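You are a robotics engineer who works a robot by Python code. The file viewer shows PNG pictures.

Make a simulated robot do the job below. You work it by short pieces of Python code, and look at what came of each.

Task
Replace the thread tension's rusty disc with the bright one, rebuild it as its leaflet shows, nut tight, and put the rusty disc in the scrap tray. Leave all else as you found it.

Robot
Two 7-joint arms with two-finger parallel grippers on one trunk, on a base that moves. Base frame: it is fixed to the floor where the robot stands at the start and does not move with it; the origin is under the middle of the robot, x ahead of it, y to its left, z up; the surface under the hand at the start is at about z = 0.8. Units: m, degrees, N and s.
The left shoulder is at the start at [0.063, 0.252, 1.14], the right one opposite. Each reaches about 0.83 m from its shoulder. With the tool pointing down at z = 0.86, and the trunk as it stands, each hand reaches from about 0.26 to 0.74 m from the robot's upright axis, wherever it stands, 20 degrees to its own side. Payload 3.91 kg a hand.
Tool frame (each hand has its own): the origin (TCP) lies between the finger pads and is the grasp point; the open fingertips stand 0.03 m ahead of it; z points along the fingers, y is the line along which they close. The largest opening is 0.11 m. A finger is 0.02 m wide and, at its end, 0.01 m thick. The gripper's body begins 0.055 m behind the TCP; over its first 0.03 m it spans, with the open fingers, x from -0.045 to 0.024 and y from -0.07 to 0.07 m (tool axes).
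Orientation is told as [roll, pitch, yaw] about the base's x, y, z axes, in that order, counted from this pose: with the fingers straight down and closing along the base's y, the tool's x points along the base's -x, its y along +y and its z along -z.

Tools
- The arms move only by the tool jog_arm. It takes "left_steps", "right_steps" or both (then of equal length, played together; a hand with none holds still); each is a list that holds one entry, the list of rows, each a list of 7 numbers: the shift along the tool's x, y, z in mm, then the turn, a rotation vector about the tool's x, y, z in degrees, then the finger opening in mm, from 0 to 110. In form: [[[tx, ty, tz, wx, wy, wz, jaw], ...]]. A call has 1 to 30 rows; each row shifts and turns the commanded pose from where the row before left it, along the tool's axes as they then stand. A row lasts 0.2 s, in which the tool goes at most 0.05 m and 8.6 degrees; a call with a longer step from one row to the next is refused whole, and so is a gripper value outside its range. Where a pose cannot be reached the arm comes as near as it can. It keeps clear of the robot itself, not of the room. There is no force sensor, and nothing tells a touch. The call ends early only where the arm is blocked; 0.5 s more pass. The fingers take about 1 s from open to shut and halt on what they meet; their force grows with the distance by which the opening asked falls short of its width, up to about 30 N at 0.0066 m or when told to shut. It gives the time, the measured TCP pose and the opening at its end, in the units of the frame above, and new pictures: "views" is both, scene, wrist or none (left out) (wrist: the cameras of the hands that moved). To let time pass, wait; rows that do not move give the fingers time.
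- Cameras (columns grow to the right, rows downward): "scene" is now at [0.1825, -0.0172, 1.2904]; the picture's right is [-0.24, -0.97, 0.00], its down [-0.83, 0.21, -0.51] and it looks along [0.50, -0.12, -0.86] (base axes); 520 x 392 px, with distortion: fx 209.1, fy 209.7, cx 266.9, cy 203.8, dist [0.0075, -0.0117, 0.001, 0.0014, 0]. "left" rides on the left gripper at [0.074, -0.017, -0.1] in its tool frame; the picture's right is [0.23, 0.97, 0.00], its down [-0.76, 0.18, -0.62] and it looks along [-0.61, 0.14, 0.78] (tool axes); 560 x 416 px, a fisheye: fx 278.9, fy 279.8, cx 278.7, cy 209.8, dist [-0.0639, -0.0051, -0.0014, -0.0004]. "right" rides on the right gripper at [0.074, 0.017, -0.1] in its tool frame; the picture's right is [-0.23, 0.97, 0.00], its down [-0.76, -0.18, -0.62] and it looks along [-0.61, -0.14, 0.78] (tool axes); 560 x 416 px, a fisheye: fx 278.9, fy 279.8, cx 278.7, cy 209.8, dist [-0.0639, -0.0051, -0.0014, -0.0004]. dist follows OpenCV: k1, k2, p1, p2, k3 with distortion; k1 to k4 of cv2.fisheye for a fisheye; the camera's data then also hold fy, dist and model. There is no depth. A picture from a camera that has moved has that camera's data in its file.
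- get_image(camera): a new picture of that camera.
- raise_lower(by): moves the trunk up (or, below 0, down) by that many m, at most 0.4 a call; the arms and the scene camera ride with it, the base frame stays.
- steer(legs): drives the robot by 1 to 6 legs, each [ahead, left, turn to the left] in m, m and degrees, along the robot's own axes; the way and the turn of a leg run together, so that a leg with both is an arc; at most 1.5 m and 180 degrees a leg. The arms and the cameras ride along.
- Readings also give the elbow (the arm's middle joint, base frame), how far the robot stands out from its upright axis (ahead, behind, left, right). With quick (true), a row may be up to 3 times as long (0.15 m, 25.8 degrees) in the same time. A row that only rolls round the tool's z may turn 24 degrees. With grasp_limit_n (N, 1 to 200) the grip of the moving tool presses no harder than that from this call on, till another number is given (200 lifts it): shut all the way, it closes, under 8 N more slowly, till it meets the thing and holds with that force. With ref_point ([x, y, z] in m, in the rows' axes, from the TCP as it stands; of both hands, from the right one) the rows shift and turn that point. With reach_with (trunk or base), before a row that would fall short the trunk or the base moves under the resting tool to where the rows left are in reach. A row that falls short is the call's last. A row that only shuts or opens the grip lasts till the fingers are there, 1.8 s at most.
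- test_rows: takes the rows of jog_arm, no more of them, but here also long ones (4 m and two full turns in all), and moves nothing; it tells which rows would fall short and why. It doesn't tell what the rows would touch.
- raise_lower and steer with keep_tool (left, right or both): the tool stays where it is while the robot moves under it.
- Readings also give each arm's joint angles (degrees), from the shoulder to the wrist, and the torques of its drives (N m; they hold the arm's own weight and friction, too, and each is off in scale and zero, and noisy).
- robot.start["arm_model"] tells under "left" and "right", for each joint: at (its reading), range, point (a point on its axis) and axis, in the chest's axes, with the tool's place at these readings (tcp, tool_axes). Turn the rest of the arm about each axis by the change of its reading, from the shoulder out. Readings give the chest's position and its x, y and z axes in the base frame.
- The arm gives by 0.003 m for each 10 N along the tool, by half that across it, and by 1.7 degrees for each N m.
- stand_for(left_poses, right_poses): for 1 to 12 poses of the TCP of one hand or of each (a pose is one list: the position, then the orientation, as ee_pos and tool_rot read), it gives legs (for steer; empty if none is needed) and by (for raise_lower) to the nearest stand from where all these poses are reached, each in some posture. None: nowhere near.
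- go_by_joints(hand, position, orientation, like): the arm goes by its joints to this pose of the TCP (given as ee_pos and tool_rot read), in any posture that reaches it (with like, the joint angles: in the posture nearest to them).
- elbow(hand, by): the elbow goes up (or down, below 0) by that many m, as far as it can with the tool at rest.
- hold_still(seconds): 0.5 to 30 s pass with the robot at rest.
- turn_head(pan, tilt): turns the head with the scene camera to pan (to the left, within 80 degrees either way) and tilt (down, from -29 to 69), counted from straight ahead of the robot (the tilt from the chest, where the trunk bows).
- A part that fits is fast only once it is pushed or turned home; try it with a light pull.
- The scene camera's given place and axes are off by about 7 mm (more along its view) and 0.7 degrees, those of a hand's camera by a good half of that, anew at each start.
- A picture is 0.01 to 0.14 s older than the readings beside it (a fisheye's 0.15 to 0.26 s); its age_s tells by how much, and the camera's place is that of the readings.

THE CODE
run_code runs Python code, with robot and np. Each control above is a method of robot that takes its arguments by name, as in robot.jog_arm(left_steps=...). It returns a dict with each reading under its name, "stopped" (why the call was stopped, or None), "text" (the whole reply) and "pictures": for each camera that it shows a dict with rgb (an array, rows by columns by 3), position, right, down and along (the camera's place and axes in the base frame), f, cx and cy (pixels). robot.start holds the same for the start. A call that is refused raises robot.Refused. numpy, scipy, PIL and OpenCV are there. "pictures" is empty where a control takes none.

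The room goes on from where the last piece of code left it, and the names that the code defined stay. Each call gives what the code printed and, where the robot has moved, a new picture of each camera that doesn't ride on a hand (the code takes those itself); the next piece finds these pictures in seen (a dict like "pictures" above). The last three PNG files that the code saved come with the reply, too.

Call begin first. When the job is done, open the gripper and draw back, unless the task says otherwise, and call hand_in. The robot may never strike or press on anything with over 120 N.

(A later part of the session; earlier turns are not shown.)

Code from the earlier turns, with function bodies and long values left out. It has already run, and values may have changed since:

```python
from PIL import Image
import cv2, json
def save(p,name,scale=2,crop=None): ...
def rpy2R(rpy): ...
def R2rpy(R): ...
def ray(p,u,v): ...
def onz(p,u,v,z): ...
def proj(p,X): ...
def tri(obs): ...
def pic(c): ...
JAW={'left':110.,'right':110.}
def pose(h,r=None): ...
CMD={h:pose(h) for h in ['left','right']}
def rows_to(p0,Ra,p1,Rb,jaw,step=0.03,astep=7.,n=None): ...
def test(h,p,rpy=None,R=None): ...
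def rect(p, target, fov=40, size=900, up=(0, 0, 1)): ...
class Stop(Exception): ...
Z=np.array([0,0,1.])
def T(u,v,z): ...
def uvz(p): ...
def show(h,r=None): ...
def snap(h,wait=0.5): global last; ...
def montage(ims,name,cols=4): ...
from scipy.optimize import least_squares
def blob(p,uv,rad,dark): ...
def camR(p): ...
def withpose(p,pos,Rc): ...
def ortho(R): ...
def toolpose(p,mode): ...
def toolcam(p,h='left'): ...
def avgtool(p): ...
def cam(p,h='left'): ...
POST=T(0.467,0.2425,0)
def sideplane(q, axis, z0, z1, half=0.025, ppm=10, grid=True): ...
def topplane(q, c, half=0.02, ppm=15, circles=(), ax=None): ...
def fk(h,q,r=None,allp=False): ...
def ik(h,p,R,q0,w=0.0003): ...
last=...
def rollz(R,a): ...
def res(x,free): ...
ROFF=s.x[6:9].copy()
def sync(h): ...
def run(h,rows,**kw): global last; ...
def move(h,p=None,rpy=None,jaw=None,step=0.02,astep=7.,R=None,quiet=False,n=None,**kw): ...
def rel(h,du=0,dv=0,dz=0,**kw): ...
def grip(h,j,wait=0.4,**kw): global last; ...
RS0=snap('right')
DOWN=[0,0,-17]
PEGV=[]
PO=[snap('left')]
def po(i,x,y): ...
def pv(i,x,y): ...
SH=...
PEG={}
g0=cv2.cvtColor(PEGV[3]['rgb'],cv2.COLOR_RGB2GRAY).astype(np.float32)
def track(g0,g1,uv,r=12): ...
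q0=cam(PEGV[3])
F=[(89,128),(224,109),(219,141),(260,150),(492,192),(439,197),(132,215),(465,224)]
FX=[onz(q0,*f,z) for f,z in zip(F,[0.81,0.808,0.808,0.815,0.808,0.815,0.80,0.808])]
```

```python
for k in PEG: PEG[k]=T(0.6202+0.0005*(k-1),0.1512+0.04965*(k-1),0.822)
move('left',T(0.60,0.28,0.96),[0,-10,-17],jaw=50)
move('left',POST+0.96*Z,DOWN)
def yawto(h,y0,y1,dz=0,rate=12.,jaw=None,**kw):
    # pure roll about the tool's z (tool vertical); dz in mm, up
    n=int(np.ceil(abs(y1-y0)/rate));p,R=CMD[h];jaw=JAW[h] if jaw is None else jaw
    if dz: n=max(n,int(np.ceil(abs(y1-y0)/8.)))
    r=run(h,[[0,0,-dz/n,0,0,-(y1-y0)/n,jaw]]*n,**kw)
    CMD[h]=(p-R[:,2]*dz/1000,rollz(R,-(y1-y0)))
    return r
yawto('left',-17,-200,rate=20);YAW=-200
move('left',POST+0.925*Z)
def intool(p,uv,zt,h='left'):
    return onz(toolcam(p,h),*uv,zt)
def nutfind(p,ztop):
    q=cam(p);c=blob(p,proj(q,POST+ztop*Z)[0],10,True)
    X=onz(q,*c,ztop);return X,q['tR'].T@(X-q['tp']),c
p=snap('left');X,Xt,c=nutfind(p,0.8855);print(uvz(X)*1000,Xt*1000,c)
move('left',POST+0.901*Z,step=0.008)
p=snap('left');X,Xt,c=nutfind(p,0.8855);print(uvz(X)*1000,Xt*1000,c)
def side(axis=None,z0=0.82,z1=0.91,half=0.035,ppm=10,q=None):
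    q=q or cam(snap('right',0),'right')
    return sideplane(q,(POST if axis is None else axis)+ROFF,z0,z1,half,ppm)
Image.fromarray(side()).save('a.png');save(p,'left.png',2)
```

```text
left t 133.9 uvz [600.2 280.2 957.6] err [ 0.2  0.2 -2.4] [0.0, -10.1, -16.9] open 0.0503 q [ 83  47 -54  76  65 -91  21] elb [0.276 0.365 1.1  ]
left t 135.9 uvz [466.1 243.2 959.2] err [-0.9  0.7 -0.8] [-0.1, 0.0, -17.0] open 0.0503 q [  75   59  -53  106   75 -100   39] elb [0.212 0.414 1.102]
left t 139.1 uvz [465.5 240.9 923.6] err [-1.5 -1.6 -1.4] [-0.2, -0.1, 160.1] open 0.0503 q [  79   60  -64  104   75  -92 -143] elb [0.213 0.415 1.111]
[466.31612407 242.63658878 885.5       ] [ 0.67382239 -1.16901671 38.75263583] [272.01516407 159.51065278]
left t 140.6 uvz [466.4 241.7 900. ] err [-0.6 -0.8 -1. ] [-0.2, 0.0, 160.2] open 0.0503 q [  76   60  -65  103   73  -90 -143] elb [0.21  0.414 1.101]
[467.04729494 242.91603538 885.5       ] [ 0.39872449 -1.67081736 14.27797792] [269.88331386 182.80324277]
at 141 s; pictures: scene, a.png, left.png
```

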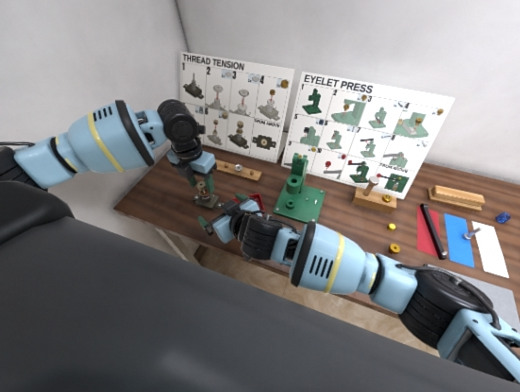

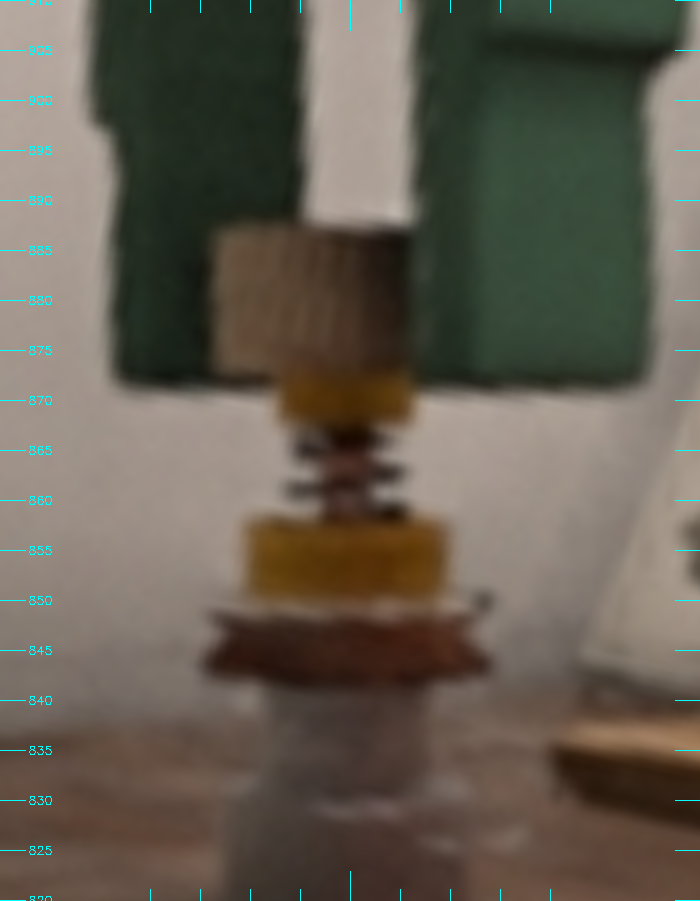

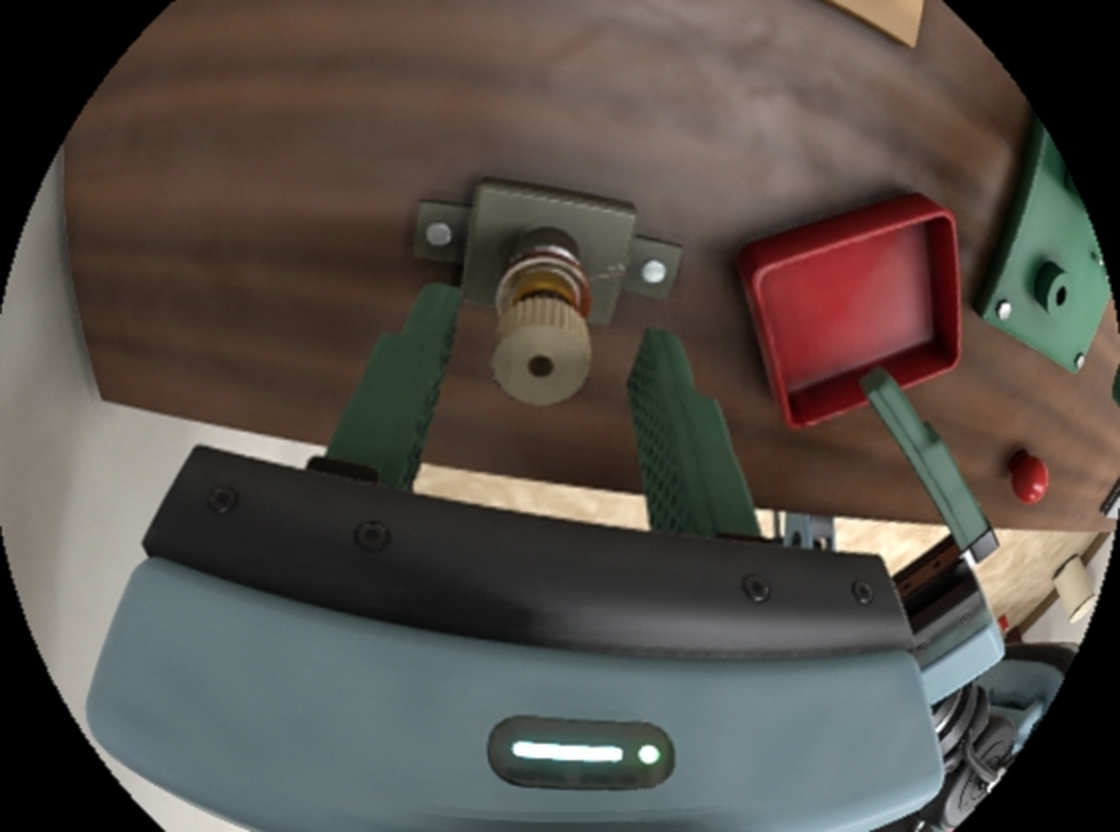

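```python
RZ=0.0017
def side(axis=None,z0=0.82,z1=0.91,half=0.035,ppm=10,q=None):
    q=q or cam(snap('right',0),'right')
    q=withpose(q,q['position']-RZ*Z,camR(q))
    return sideplane(q,(POST if axis is None else axis)+ROFF*[1,1,0],z0,z1,half,ppm)
RS=cam(RS0,'right')
def sidefix(**kw):
    p=pic('right');return side(q=withpose(p,RS['position'],camR(RS)),**kw)
rel('left',0.5,1.4,0,jaw=34)
p=snap('left');X,Xt,c=nutfind(p,0.8855);print(uvz(X)*1000,Xt*1000,c)
grip('left',0,grasp_limit_n=30)
p=snap('left');X,Xt,c=nutfind(p,0.8855);print(uvz(X)*1000,Xt*1000,c)
def st(h='left'):
    print('t',last['time'],'uvz',(uvz(pose(h)[0])*1000).round(1),'err',(uvz(pose(h)[0]-CMD[h][0])*1000).round(1),last[h+'_tool_rot'],'cmdyaw',R2rpy(CMD[h][1])[2].round(1),'open',last[h+'_opening'],'j7',last[h+'_joint angles'][6],'tq',last[h+'_joint torques'])
for a in (5,5,20,80):
    yawto('left',YAW,YAW+a,dz=a/360*1.0,rate=6);YAW+=a;st()
p=snap('left');X,Xt,c=nutfind(p,0.8855);print(uvz(X)*1000,Xt*1000,c)
Image.fromarray(sidefix()).save('a.png');save(p,'left.png',2)
```

```text
left t 141.8 uvz [466.8 243.4 899.9] err [-0.7 -0.5 -1.1] [-0.2, 0.0, 160.1] open 0.0344 q [  76   60  -65  103   73  -90 -144] elb [0.211 0.416 1.106]
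[466.60605599 242.26152836 885.5       ] [ 0.0332496   0.53963118 14.70435603] [273.9822857  183.75504614]
left opening 0.0243 uvz [466.7 242.9 899.9] tq [16.46, 6.77, 8.92, 1.78, -0.52, 0.01, 0.05]
[466.71921145 243.01563689 885.5       ] [ 0.06110471 -0.1210455  14.57895036] [272.72711076 183.59865365]
t 144.6 uvz [466.7 242.9 899.9] err [-0.8 -1.  -1.1] [-0.1, 0.0, 164.6] cmdyaw 165.0 open 0.0243 j7 -139.3 tq [14.94, 7.11, 8.64, 1.45, -0.57, -0.23, 0.15]
t 145.2 uvz [466.7 242.9 899.9] err [-0.8 -1.  -1.1] [-0.1, -0.1, 170.0] cmdyaw 170.0 open 0.0243 j7 -133.7 tq [14.92, 5.8, 8.18, 2.1, -0.45, 0.18, 0.13]
t 146.3 uvz [466.8 242.9 900. ] err [-0.7 -1.  -1.1] [-0.1, -0.1, -170.0] cmdyaw -170.0 open 0.0243 j7 -114.0 tq [15.62, 5.78, 8.7, 1.48, -0.68, 0.27, 0.13]
t 149.4 uvz [466.7 243.  900.2] err [-0.8 -0.9 -1.1] [-0.1, -0.1, -90.1] cmdyaw -90.0 open 0.0243 j7 -34.9 tq [15.3, 5.66, 8.61, 1.77, -0.53, 0.44, 0.09]
[466.75590828 243.12534915 885.5       ] [-0.12835963 -0.08655001 15.15088201] [272.73358847 183.29526163]
at 150 s; pictures: scene, a.png, left.png
```

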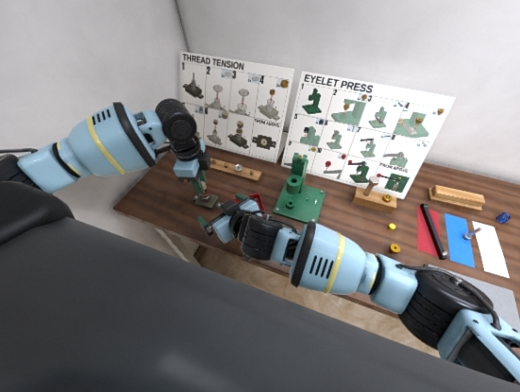

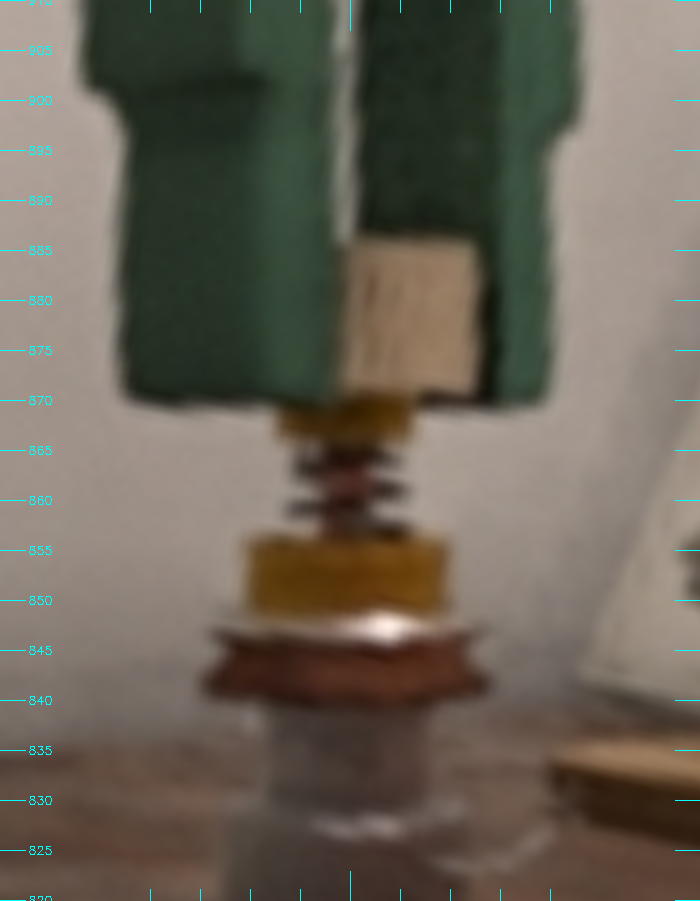

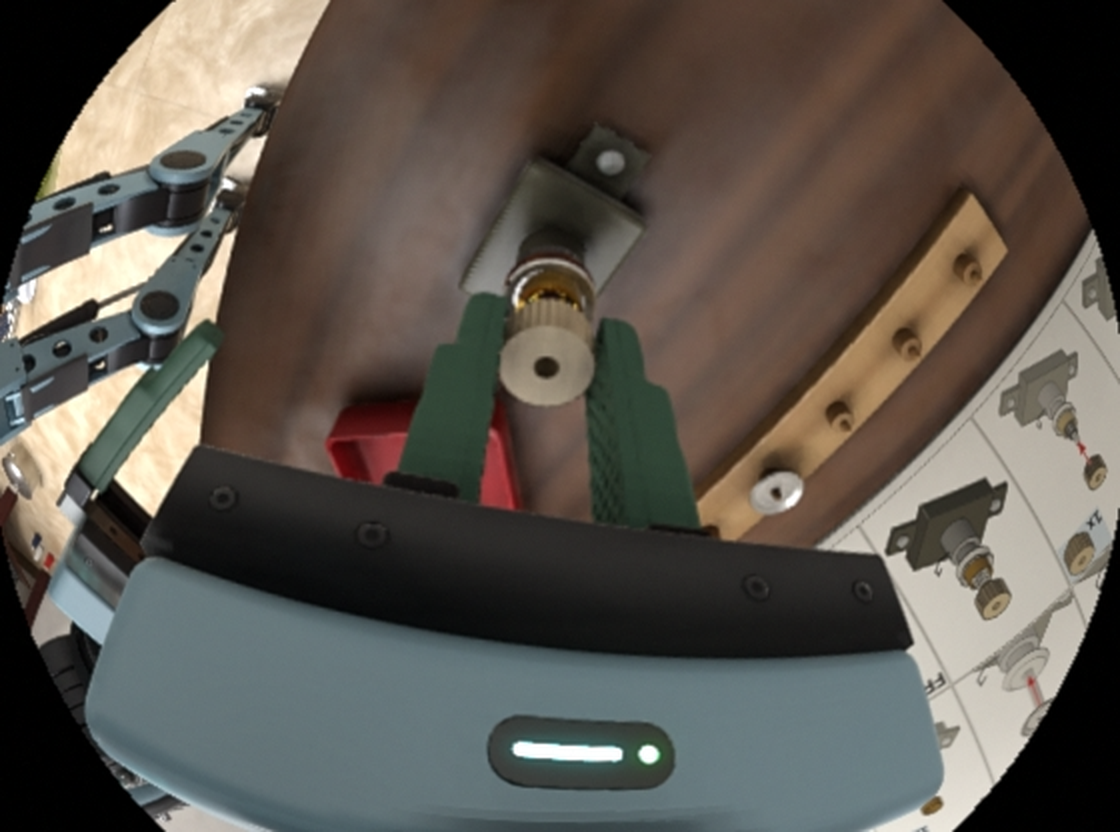

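```python
TOT=110
yawto('left',YAW,100,dz=190/360,rate=8);TOT+=100-YAW;YAW=100;st()
def pulltest(d=1.5):
    z0=pose('left')[0][2]
    rel('left',dz=d,quiet=True);z1=pose('left')[0][2];st()
    im=sidefix(z0=0.84,z1=0.90)
    rel('left',dz=-d,quiet=True)
    print('pull rose',round((z1-z0)*1000,2))
    return im
im0=sidefix(z0=0.84,z1=0.90)
im1=pulltest()
montage([im0,im1],'a.png',2)
```

```text
t 155.2 uvz [465.8 242.4 900.8] err [-1.7 -1.5 -1. ] [0.2, 0.0, 100.4] cmdyaw 100.0 open 0.0243 j7 151.7 tq [15.61, 6.93, 8.47, 3.18, -0.69, 0.57, 0.08]
t 155.5 uvz [465.8 242.4 900.8] err [-1.7 -1.5 -2.5] [0.2, 0.0, 100.4] cmdyaw 100.0 open 0.0243 j7 151.8 tq [17.16, 7.76, 8.77, 3.85, -0.4, 0.52, 0.08]
pull rose 0.0
at 156 s; pictures: scene, a.png
```

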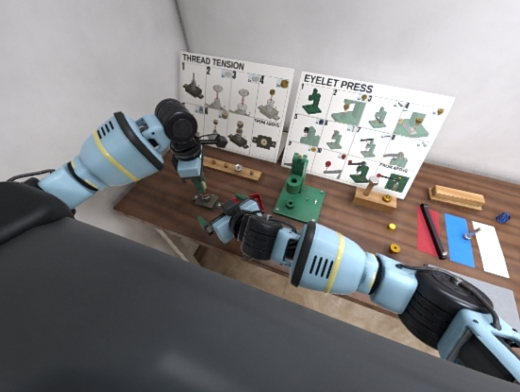

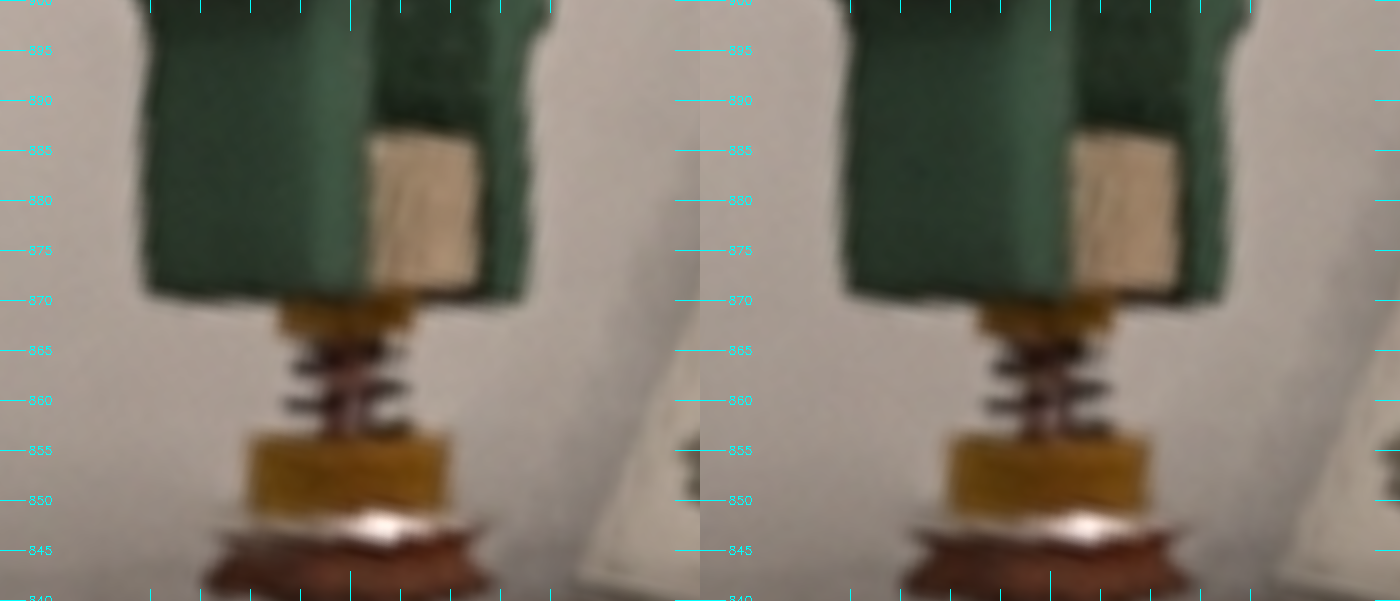

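```python
def pulltest(d=1.8):
    global last
    z0=pose('left')[0][2]
    rel('left',dz=d,quiet=True);last=robot.hold_still(seconds=0.5);z1=pose('left')[0][2];st()
    im=sidefix(z0=0.84,z1=0.90)
    rel('left',dz=-d,quiet=True)
    print('pull rose',round((z1-z0)*1000,2))
    return im,(z1-z0)*1000
ims=[]
for k in range(2):
    grip('left',36,wait=0)
    yawto('left',YAW,-200,rate=20);YAW=-200
    p=snap('left');X,Xt,c=nutfind(p,0.8855+TOT/360*0.001);print('nut in tool',(Xt*1000).round(2))
    grip('left',0)
    yawto('left',YAW,100,dz=300/360,rate=8);TOT+=100-YAW;YAW=100;st()
    im,d=pulltest();ims.append(im)
    if d>0.9: break
print(TOT)
montage(ims,'a.png',2)
```

```text
left opening 0.0365 uvz [468.2 244.  900.1] tq [16.45, 6.75, 8.1, 3.61, -0.09, 0.23, 0.02]
nut in tool [-0.31  0.18 12.59]
left opening 0.0238 uvz [466.5 242.6 899.4] tq [16.76, 5.95, 8.95, 2.23, -0.39, 0.09, 0.07]
t 169.8 uvz [466.9 242.4 900.9] err [-0.6 -1.5 -1.8] [0.2, 0.0, 99.8] cmdyaw 100.0 open 0.0238 j7 151.4 tq [17.08, 7.34, 9.36, 4.12, -0.24, 0.26, 0.07]
t 170.5 uvz [466.9 242.4 900.9] err [-0.6 -1.5 -3.6] [0.2, 0.0, 99.7] cmdyaw 100.0 open 0.0238 j7 151.3 tq [18.95, 8.18, 9.97, 4.39, -0.2, 0.24, 0.0]
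pull rose 0.0
left opening 0.0357 uvz [466.2 243.2 899.5] tq [15.56, 7.75, 8.41, 4.02, -0.05, 0.21, 0.06]
nut in tool [-1.13  0.13 12.18]
left opening 0.0243 uvz [466.3 243.  899. ] tq [16.59, 5.9, 8.82, 2.18, -0.22, 0.19, 0.02]
t 185.1 uvz [467.1 243.5 900.8] err [-0.4 -0.4 -2.7] [0.2, 0.0, 99.7] cmdyaw 100.0 open 0.0242 j7 151.5 tq [15.44, 8.22, 8.49, 3.05, -0.39, -0.14, 0.09]
t 185.9 uvz [467.1 243.5 900.8] err [-0.4 -0.4 -4.5] [0.3, -0.1, 99.9] cmdyaw 100.0 open 0.0242 j7 151.6 tq [16.61, 8.9, 8.82, 3.5, -0.38, -0.29, 0.03]
pull rose 0.0
900
at 186 s; pictures: scene, a.png
```

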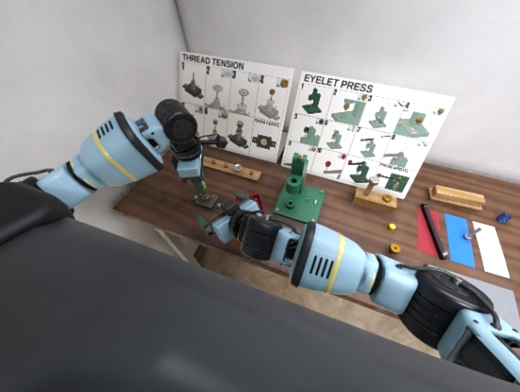

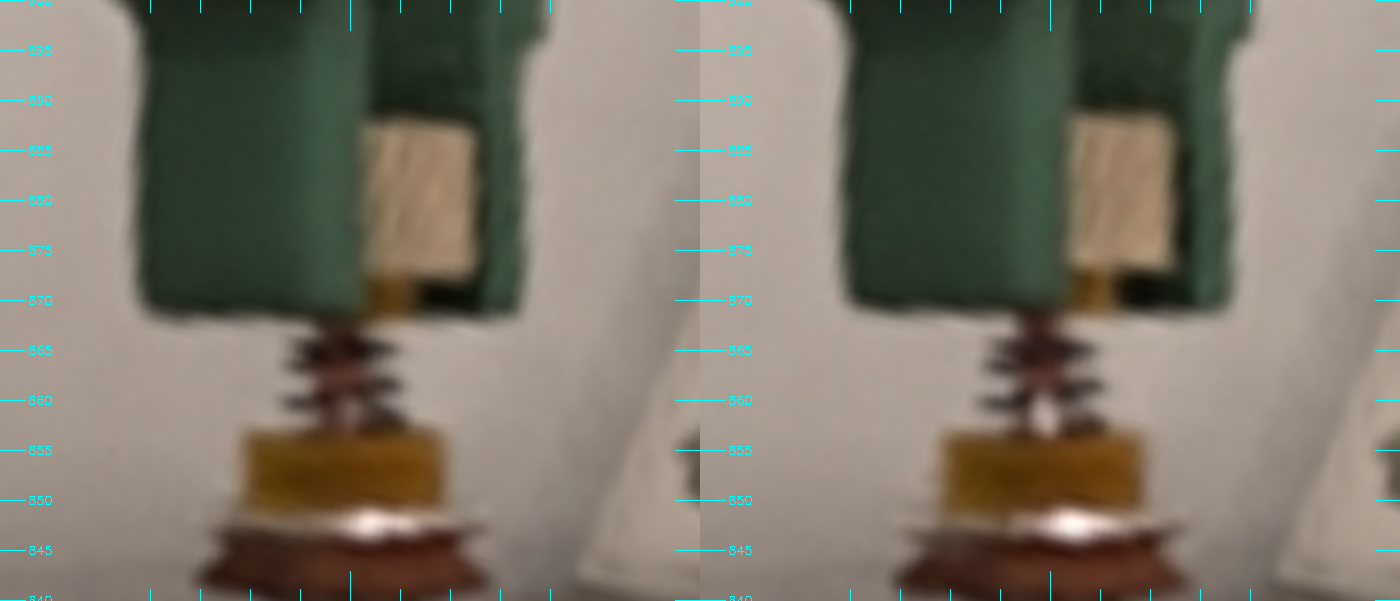

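```python
PITCH=1.25
POST=T(0.4668,0.2428,0)
RV=rpy2R([0,0,0])
def settle(h,target,tol=0.5,n=3,verbose=True):
    # move the aim until the measured TCP is at target (free air only)
    global last
    for i in range(n):
        p=snap(h);m=cam(p,h)['tp'];e=np.array(target)-m
        if np.abs(e).max()*1000<tol: break
        run(h,rows_to(np.zeros(3),CMD[h][1],e*(0.9 if np.linalg.norm(e)>0.0015 else 0.7),CMD[h][1],JAW[h],step=0.01))
    else:
        p=snap(h);m=cam(p,h)['tp']
    CMD[h]=(np.array(target,float),CMD[h][1])
    if verbose: print('settled',(uvz(m)*1000).round(1),'err',(uvz(m-target)*1000).round(1),R2rpy(cam(p,h)['tR']).round(2))
    return p
ims=[]
for k in range(2):
    grip('left',36,wait=0)
    yawto('left',YAW,-200,rate=20);YAW=-200
    zt=0.8855+TOT/360*PITCH/1000
    p=settle('left',POST+(zt+0.015)*Z);X,Xt,c=nutfind(p,zt);print('nut in tool',(Xt*1000).round(2))
    grip('left',0)
    yawto('left',YAW,100,dz=300/360*PITCH,rate=8);TOT+=100-YAW;YAW=100;st()
    im,d=pulltest();ims.append(im)
    if d>0.9: break
print(TOT)
montage(ims,'a.png',2)
```

```text
left opening 0.0362 uvz [466.9 242.8 900.4] tq [16.54, 7.66, 8.03, 3.53, -0.17, 0.18, 0.02]
settled [467.8 243.5 903.8] err [1.  0.7 0.2] [ -0.11   0.02 159.64]
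nut in tool [-1.08 -0.04 15.2 ]
left opening 0.0244 uvz [467.  243.6 903.8] tq [16.31, 5.68, 8.85, 2.28, -0.14, 0.24, 0.03]
t 203.3 uvz [467.5 241.1 904.6] err [ 0.7 -1.7 -0.1] [0.3, 0.1, 99.3] cmdyaw 100.0 open 0.0244 j7 151.2 tq [13.8, 8.99, 7.3, 2.01, -0.8, 0.01, 0.08]
t 204.0 uvz [467.5 241.1 904.6] err [ 0.7 -1.7 -1.9] [0.3, 0.1, 99.3] cmdyaw 100.0 open 0.0244 j7 151.3 tq [14.36, 8.47, 7.68, 3.27, -0.26, -0.22, 0.06]
pull rose 0.0
left opening 0.0363 uvz [466.5 243.4 902. ] tq [16.09, 7.08, 8.12, 3.85, -0.16, 0.27, 0.02]
settled [466.5 242.1 905.5] err [-0.3 -0.7  0.9] [ -0.03  -0.16 159.51]
nut in tool [ 0.26 -0.35 15.87]
left opening 0.0238 uvz [466.8 242.2 905.1] tq [16.13, 4.89, 8.82, 2.48, 0.05, 0.34, 0.03]
t 222.0 uvz [466.9 243.  905.4] err [ 0.1  0.2 -0.3] [-0.1, 0.0, 99.7] cmdyaw 100.0 open 0.0238 j7 151.9 tq [14.48, 6.42, 7.72, 3.22, -0.18, 0.3, 0.06]
t 223.0 uvz [467.4 243.3 905.5] err [ 0.6  0.5 -2. ] [-0.1, 0.0, 99.4] cmdyaw 100.0 open 0.0238 j7 151.7 tq [16.66, 7.25, 8.24, 3.68, -0.14, 0.24, 0.0]
pull rose 0.1
1500
at 223 s; pictures: scene, a.png
```

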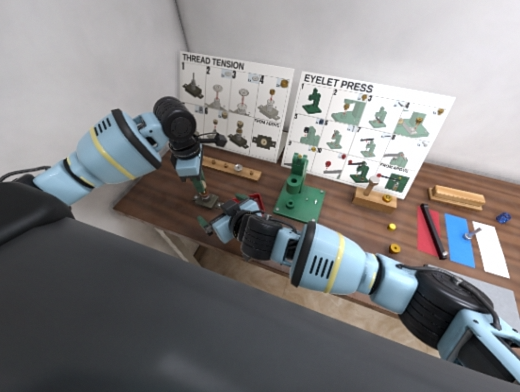

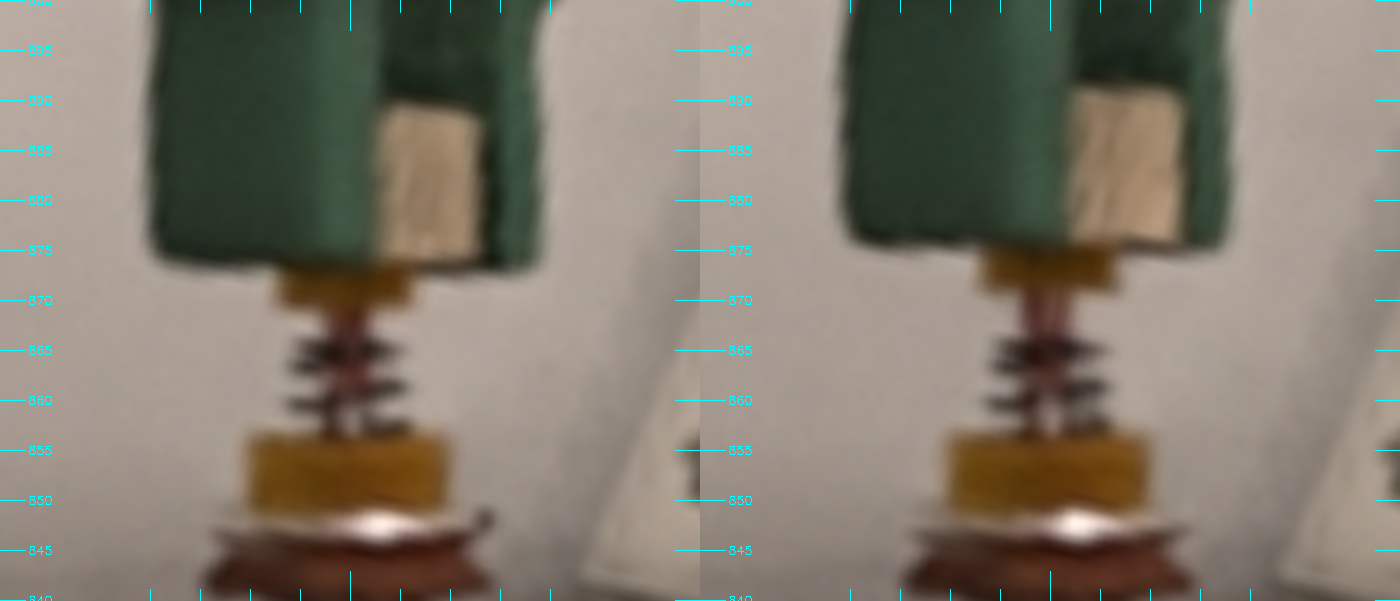

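```python
st();im0=sidefix(z0=0.84,z1=0.90)
rel('left',dz=3.5,n=3,quiet=True);last=robot.hold_still(seconds=0.6);st()
im1=sidefix(z0=0.84,z1=0.90)
montage([im0,im1],'a.png',2)
p=snap('left');save(p,'left.png',6,(220,120,330,220))
```

```text
t 223.3 uvz [466.8 243.4 906.8] err [0.  0.6 1.1] [-0.1, 0.0, 99.4] cmdyaw 100.0 open 0.0238 j7 151.6 tq [14.99, 6.69, 7.65, 3.29, -0.18, 0.38, -0.01]
t 224.9 uvz [465.9 241.9 907.6] err [-0.9 -0.9 -1.6] [0.1, 0.0, 99.2] cmdyaw 100.0 open 0.0238 j7 151.6 tq [16.67, 7.39, 8.78, 3.68, -0.34, 0.54, 0.04]
at 225 s; pictures: scene, a.png, left.png
```

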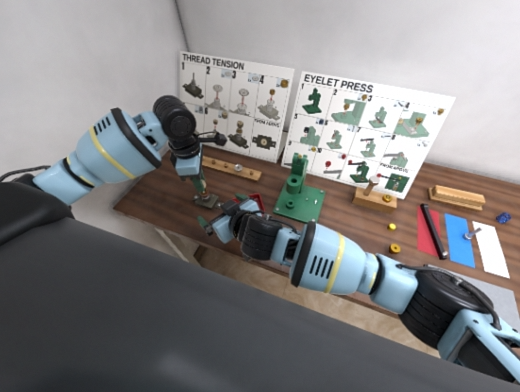

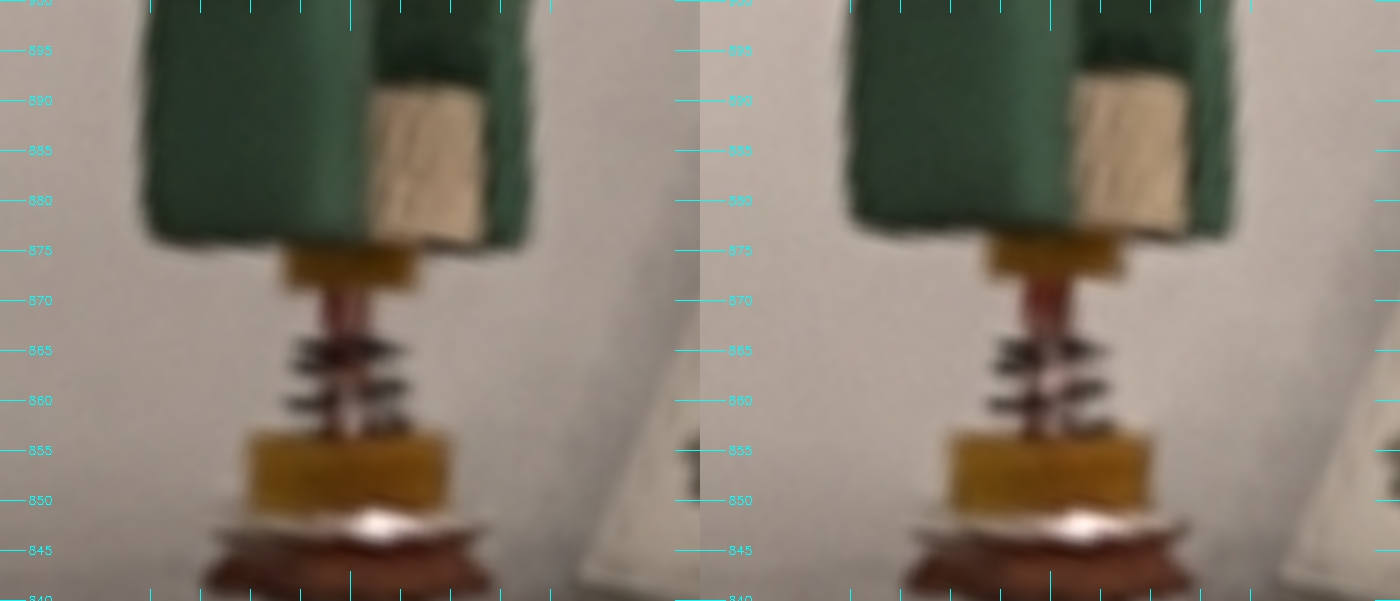

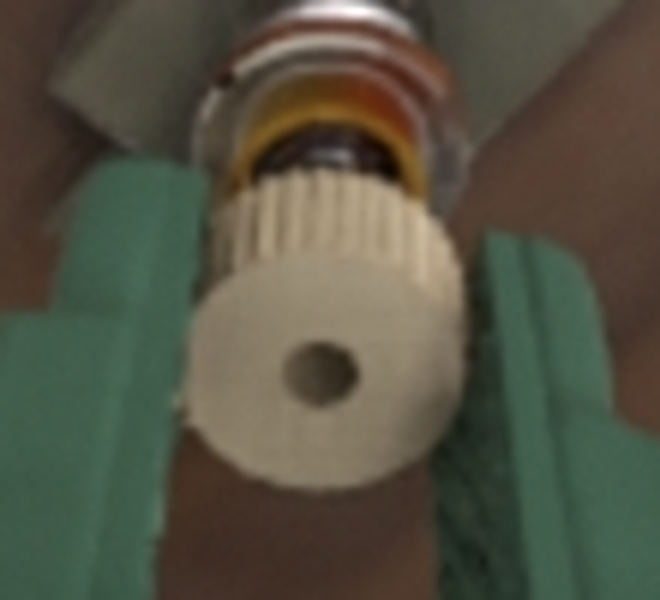

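```python
rel('left',dz=6,n=4,quiet=True);last=robot.hold_still(seconds=0.5);st()
im0=sidefix(z0=0.84,z1=0.92)
rel('left',dz=14,n=4,quiet=True);last=robot.hold_still(seconds=0.5);st()
im1=sidefix(z0=0.84,z1=0.92)
montage([im0,im1],'a.png',2)
p=snap('left');save(p,'left.png',6,(220,100,330,220))
```

```text
t 227.0 uvz [466.3 241.7 915.5] err [-0.5 -1.1  0.3] [-0.1, 0.1, 99.3] cmdyaw 100.0 open 0.0238 j7 152.0 tq [16.0, 6.86, 8.36, 3.41, -0.13, 0.26, 0.05]
t 228.6 uvz [466.9 242.5 929.2] err [ 0.1 -0.3 -0. ] [-0.1, 0.1, 99.3] cmdyaw 100.0 open 0.0238 j7 152.2 tq [16.0, 6.77, 8.29, 3.52, -0.13, 0.24, 0.03]
at 229 s; pictures: scene, a.png, left.png
```

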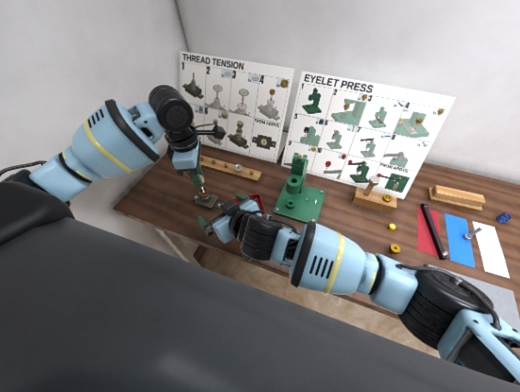

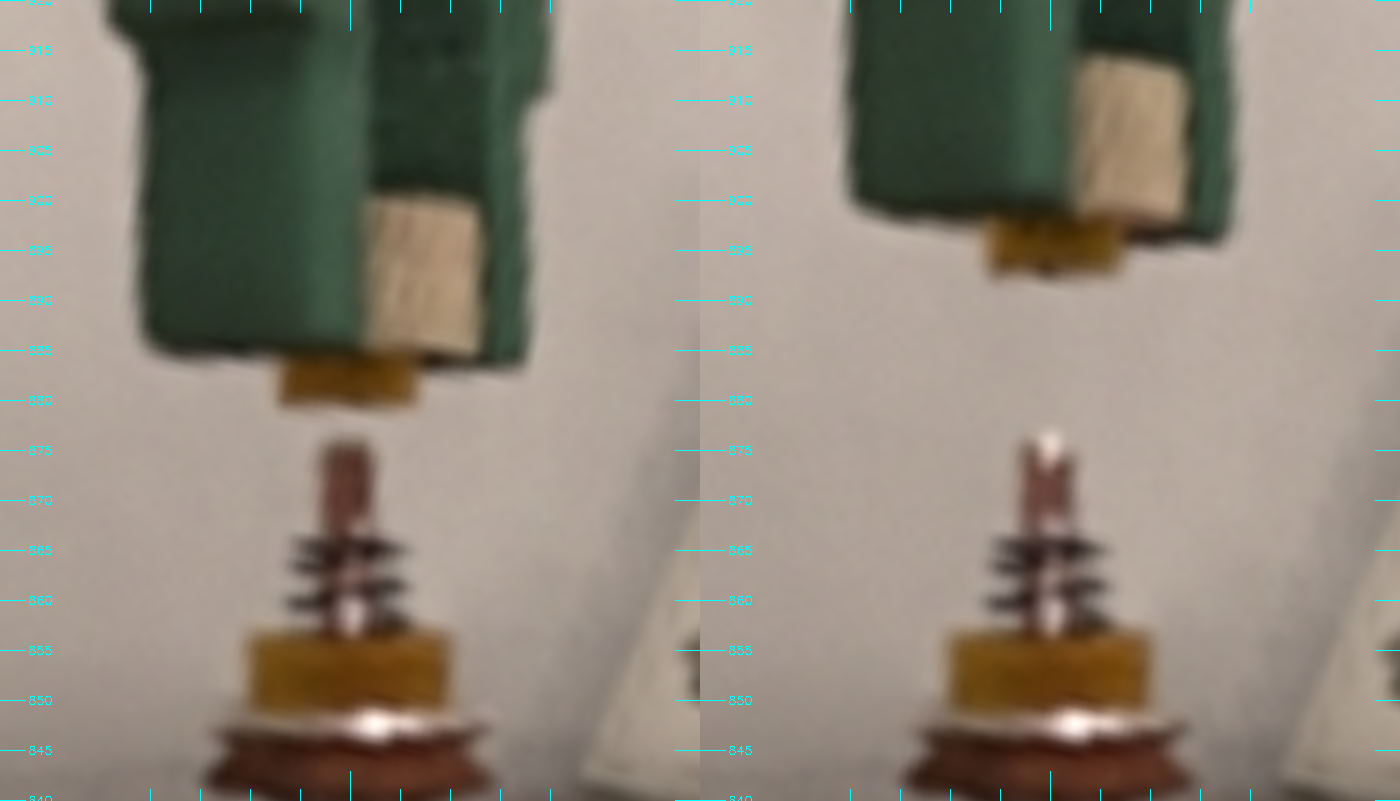

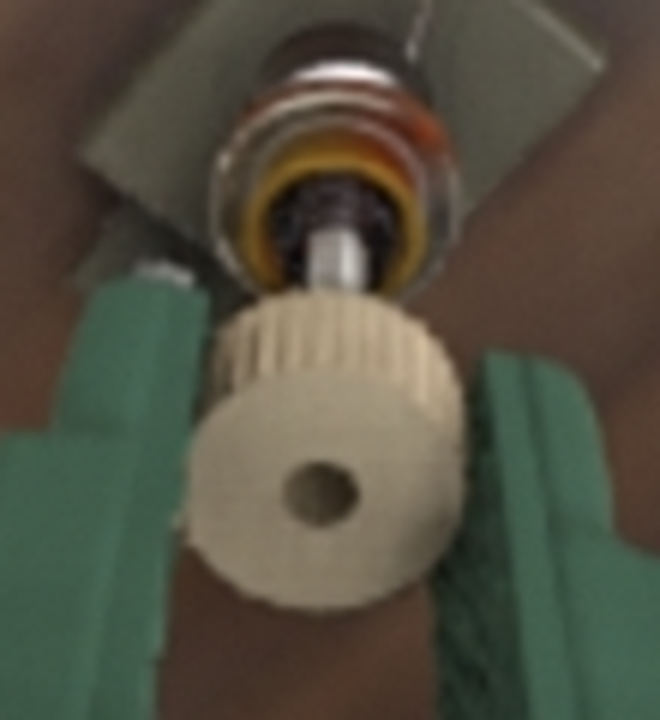

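```python
rel('left',dz=15)
yawto('left',YAW,-47,rate=15);YAW=-47
WORK=rpy2R([0,0,-47])
def syncR(h):
    # re-base my bookkeeping on the averaged reading
    q=cam(snap(h),h);CMD[h]=(q['tp'],q['tR'])
syncR('left')
move('left',PEG[5]*[1,1,0]+0.94*Z,R=WORK)
move('left',PEG[5]*[1,1,0]+0.885*Z,R=WORK,step=0.012)
p=settle('left',PEG[5]*[1,1,0]+0.880*Z)
c=blob(p,(273,182),10,True);print('nut top in tool',intool(p,c,0.0155)*1000)
q=cam(p)
montage([topplane(q,PEG[5],0.03,10,[0.00625]),topplane(q,PEG[4],0.03,10,[0.00625]),sidefix(axis=PEG[5],z0=0.805,z1=0.865,half=0.03)],'a.png',3)
save(p,'left.png',2)
```

```text
left t 229.7 uvz [466.4 242.2 943.2] err [-0.4 -0.6 -1. ] [-0.1, 0.0, 99.4] open 0.0238 q [  64   54  -40  105   68 -106  153] elb [0.206 0.398 1.059]
left t 235.2 uvz [620.8 349.7 941.7] err [-1.4 -0.1  1.7] [0.0, -0.3, -47.1] open 0.0238 q [ 91  38 -56  45  64 -94 -30] elb [0.312 0.328 1.119]
left t 236.6 uvz [623.5 349.3 884.4] err [ 1.3 -0.5 -0.6] [0.0, -0.3, -47.1] open 0.0238 q [ 88  35 -56  37  62 -87 -33] elb [0.319 0.31  1.101]
settled [622.8 350.7 881. ] err [0.6 0.9 1. ] [ -0.02  -0.27 -47.12]
nut top in tool [ 0.65844476 -0.22244691 15.5       ]
at 240 s; pictures: scene, a.png, left.png
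```

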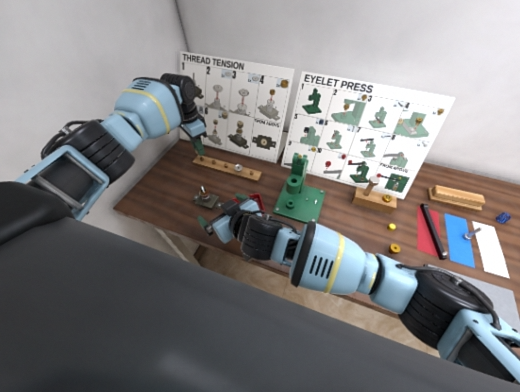

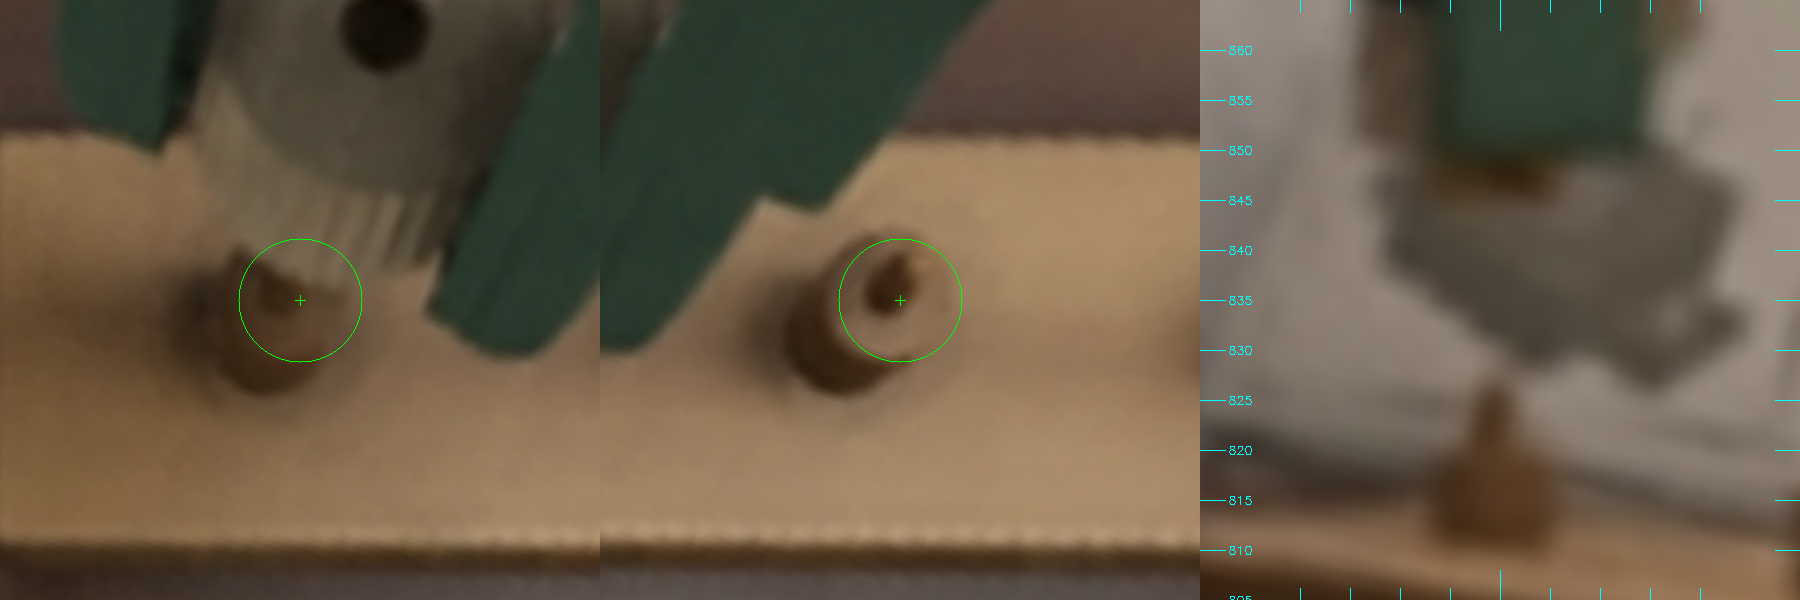

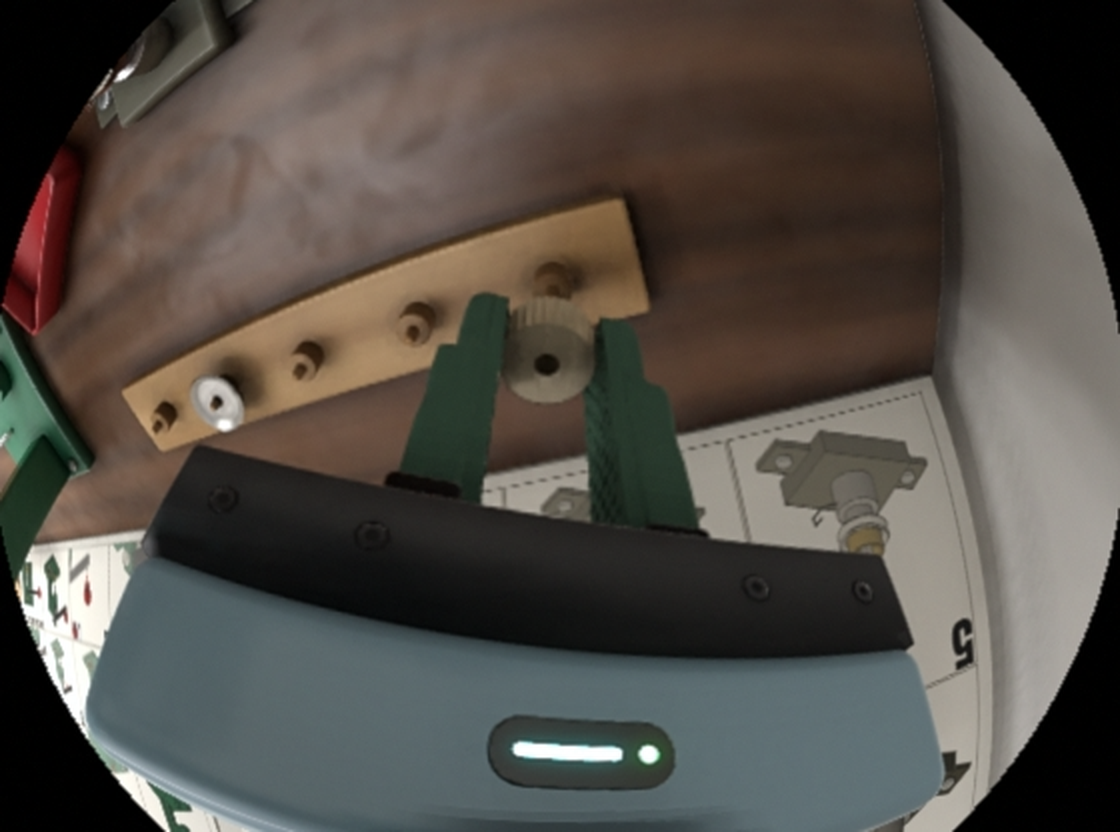

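```python
for k in PEG: PEG[k][2]=0.821
rel('left',0.6,0.5,-12,n=4)
im0=sidefix(axis=PEG[5],z0=0.805,z1=0.865,half=0.03)
rel('left',0,0,-10,n=5);last=robot.hold_still(seconds=0.5);st()
im1=sidefix(axis=PEG[5],z0=0.805,z1=0.865,half=0.03)
montage([im0,im1],'a.png',2)
```

```text
left t 241.3 uvz [622.4 350.4 867.7] err [-0.4  0.1 -0.3] [0.0, -0.2, -47.1] open 0.0238 q [ 86  34 -55  35  62 -85 -34] elb [0.317 0.306 1.097]
left t 242.8 uvz [622.4 350.  859.3] err [-0.4 -0.3  1.3] [0.2, -0.4, -47.3] open 0.0238 q [ 86  33 -55  34  62 -84 -34] elb [0.319 0.305 1.092]
t 243.3 uvz [622.4 350.  859.3] err [-0.4 -0.3  1.3] [0.2, -0.4, -47.3] cmdyaw -47.0 open 0.0238 j7 -34.2 tq [21.7, 3.32, 4.82, 3.76, 0.23, -0.38, 0.03]
at 243 s; pictures: scene, a.png
```

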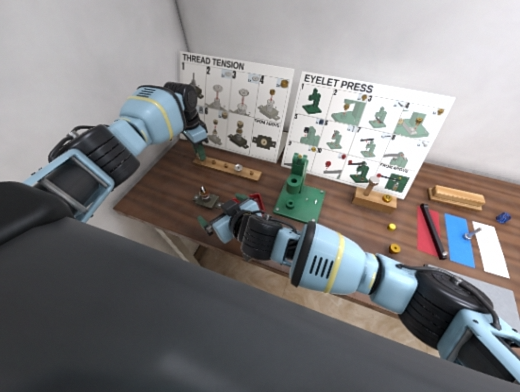

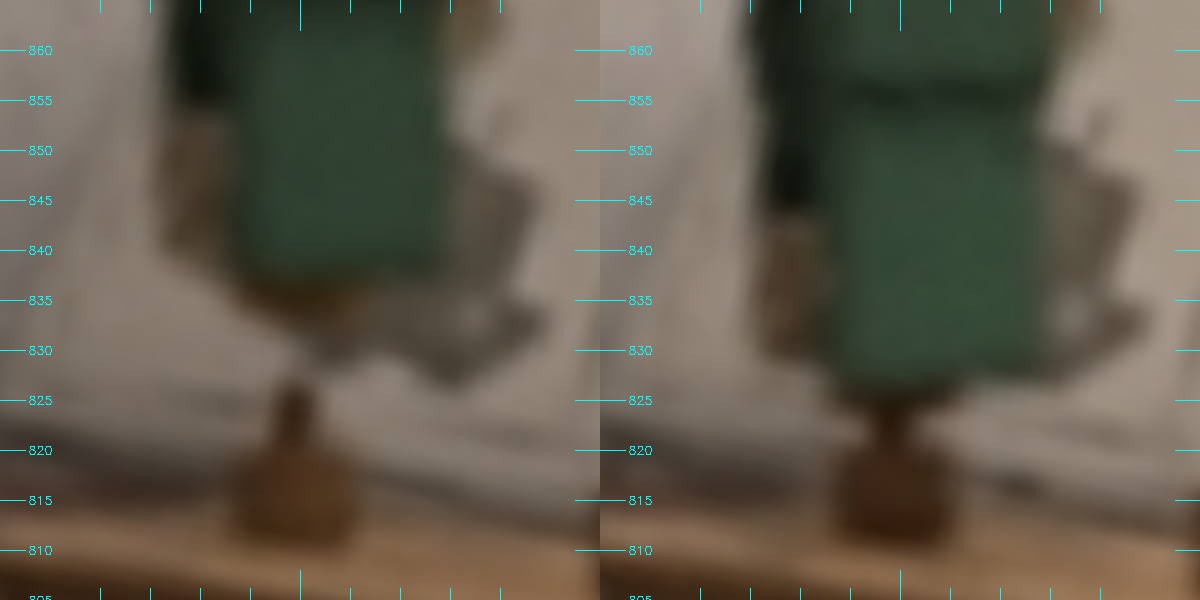

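```python
rel('left',0,0,-3.3,n=3);last=robot.hold_still(seconds=0.5);st()
im0=sidefix(axis=PEG[5],z0=0.805,z1=0.865,half=0.03)
ZNUT_PEG=pose('left')[0][2]
run('left',[[0,0,0,0,0,0,j] for j in (28,32,38)]);last=robot.hold_still(seconds=0.5);st()
rel('left',dz=35,n=4)
im1=sidefix(axis=PEG[5],z0=0.805,z1=0.865,half=0.03)
p=snap('left')
montage([im0,im1,topplane(cam(p),PEG[5]+0.0205*Z,0.03,10,[0.0127])],'a.png',3)
```

```text
left t 244.0 uvz [622.8 350.7 856.2] err [-0.   0.4  1.5] [0.0, -0.3, -47.1] open 0.0238 q [ 86  33 -55  32  62 -84 -35] elb [0.32  0.297 1.096]
t 244.5 uvz [622.8 350.7 856.2] err [-0.   0.4  1.5] [0.0, -0.3, -47.2] cmdyaw -47.0 open 0.0238 j7 -35.1 tq [23.22, 4.04, 5.04, 3.69, -0.09, 0.18, 0.05]
t 245.7 uvz [622.9 350.6 856.2] err [0.1 0.3 1.5] [0.0, -0.3, -47.2] cmdyaw -47.0 open 0.0373 j7 -35.1 tq [23.3, 3.96, 4.62, 3.89, -0.1, 0.26, 0.0]
left t 247.2 uvz [622.1 350.4 891.3] err [-0.7  0.1  1.6] [0.1, -0.2, -47.1] open 0.0373 q [ 88  36 -58  39  64 -88 -32] elb [0.315 0.313 1.103]
at 248 s; pictures: scene, a.png
```

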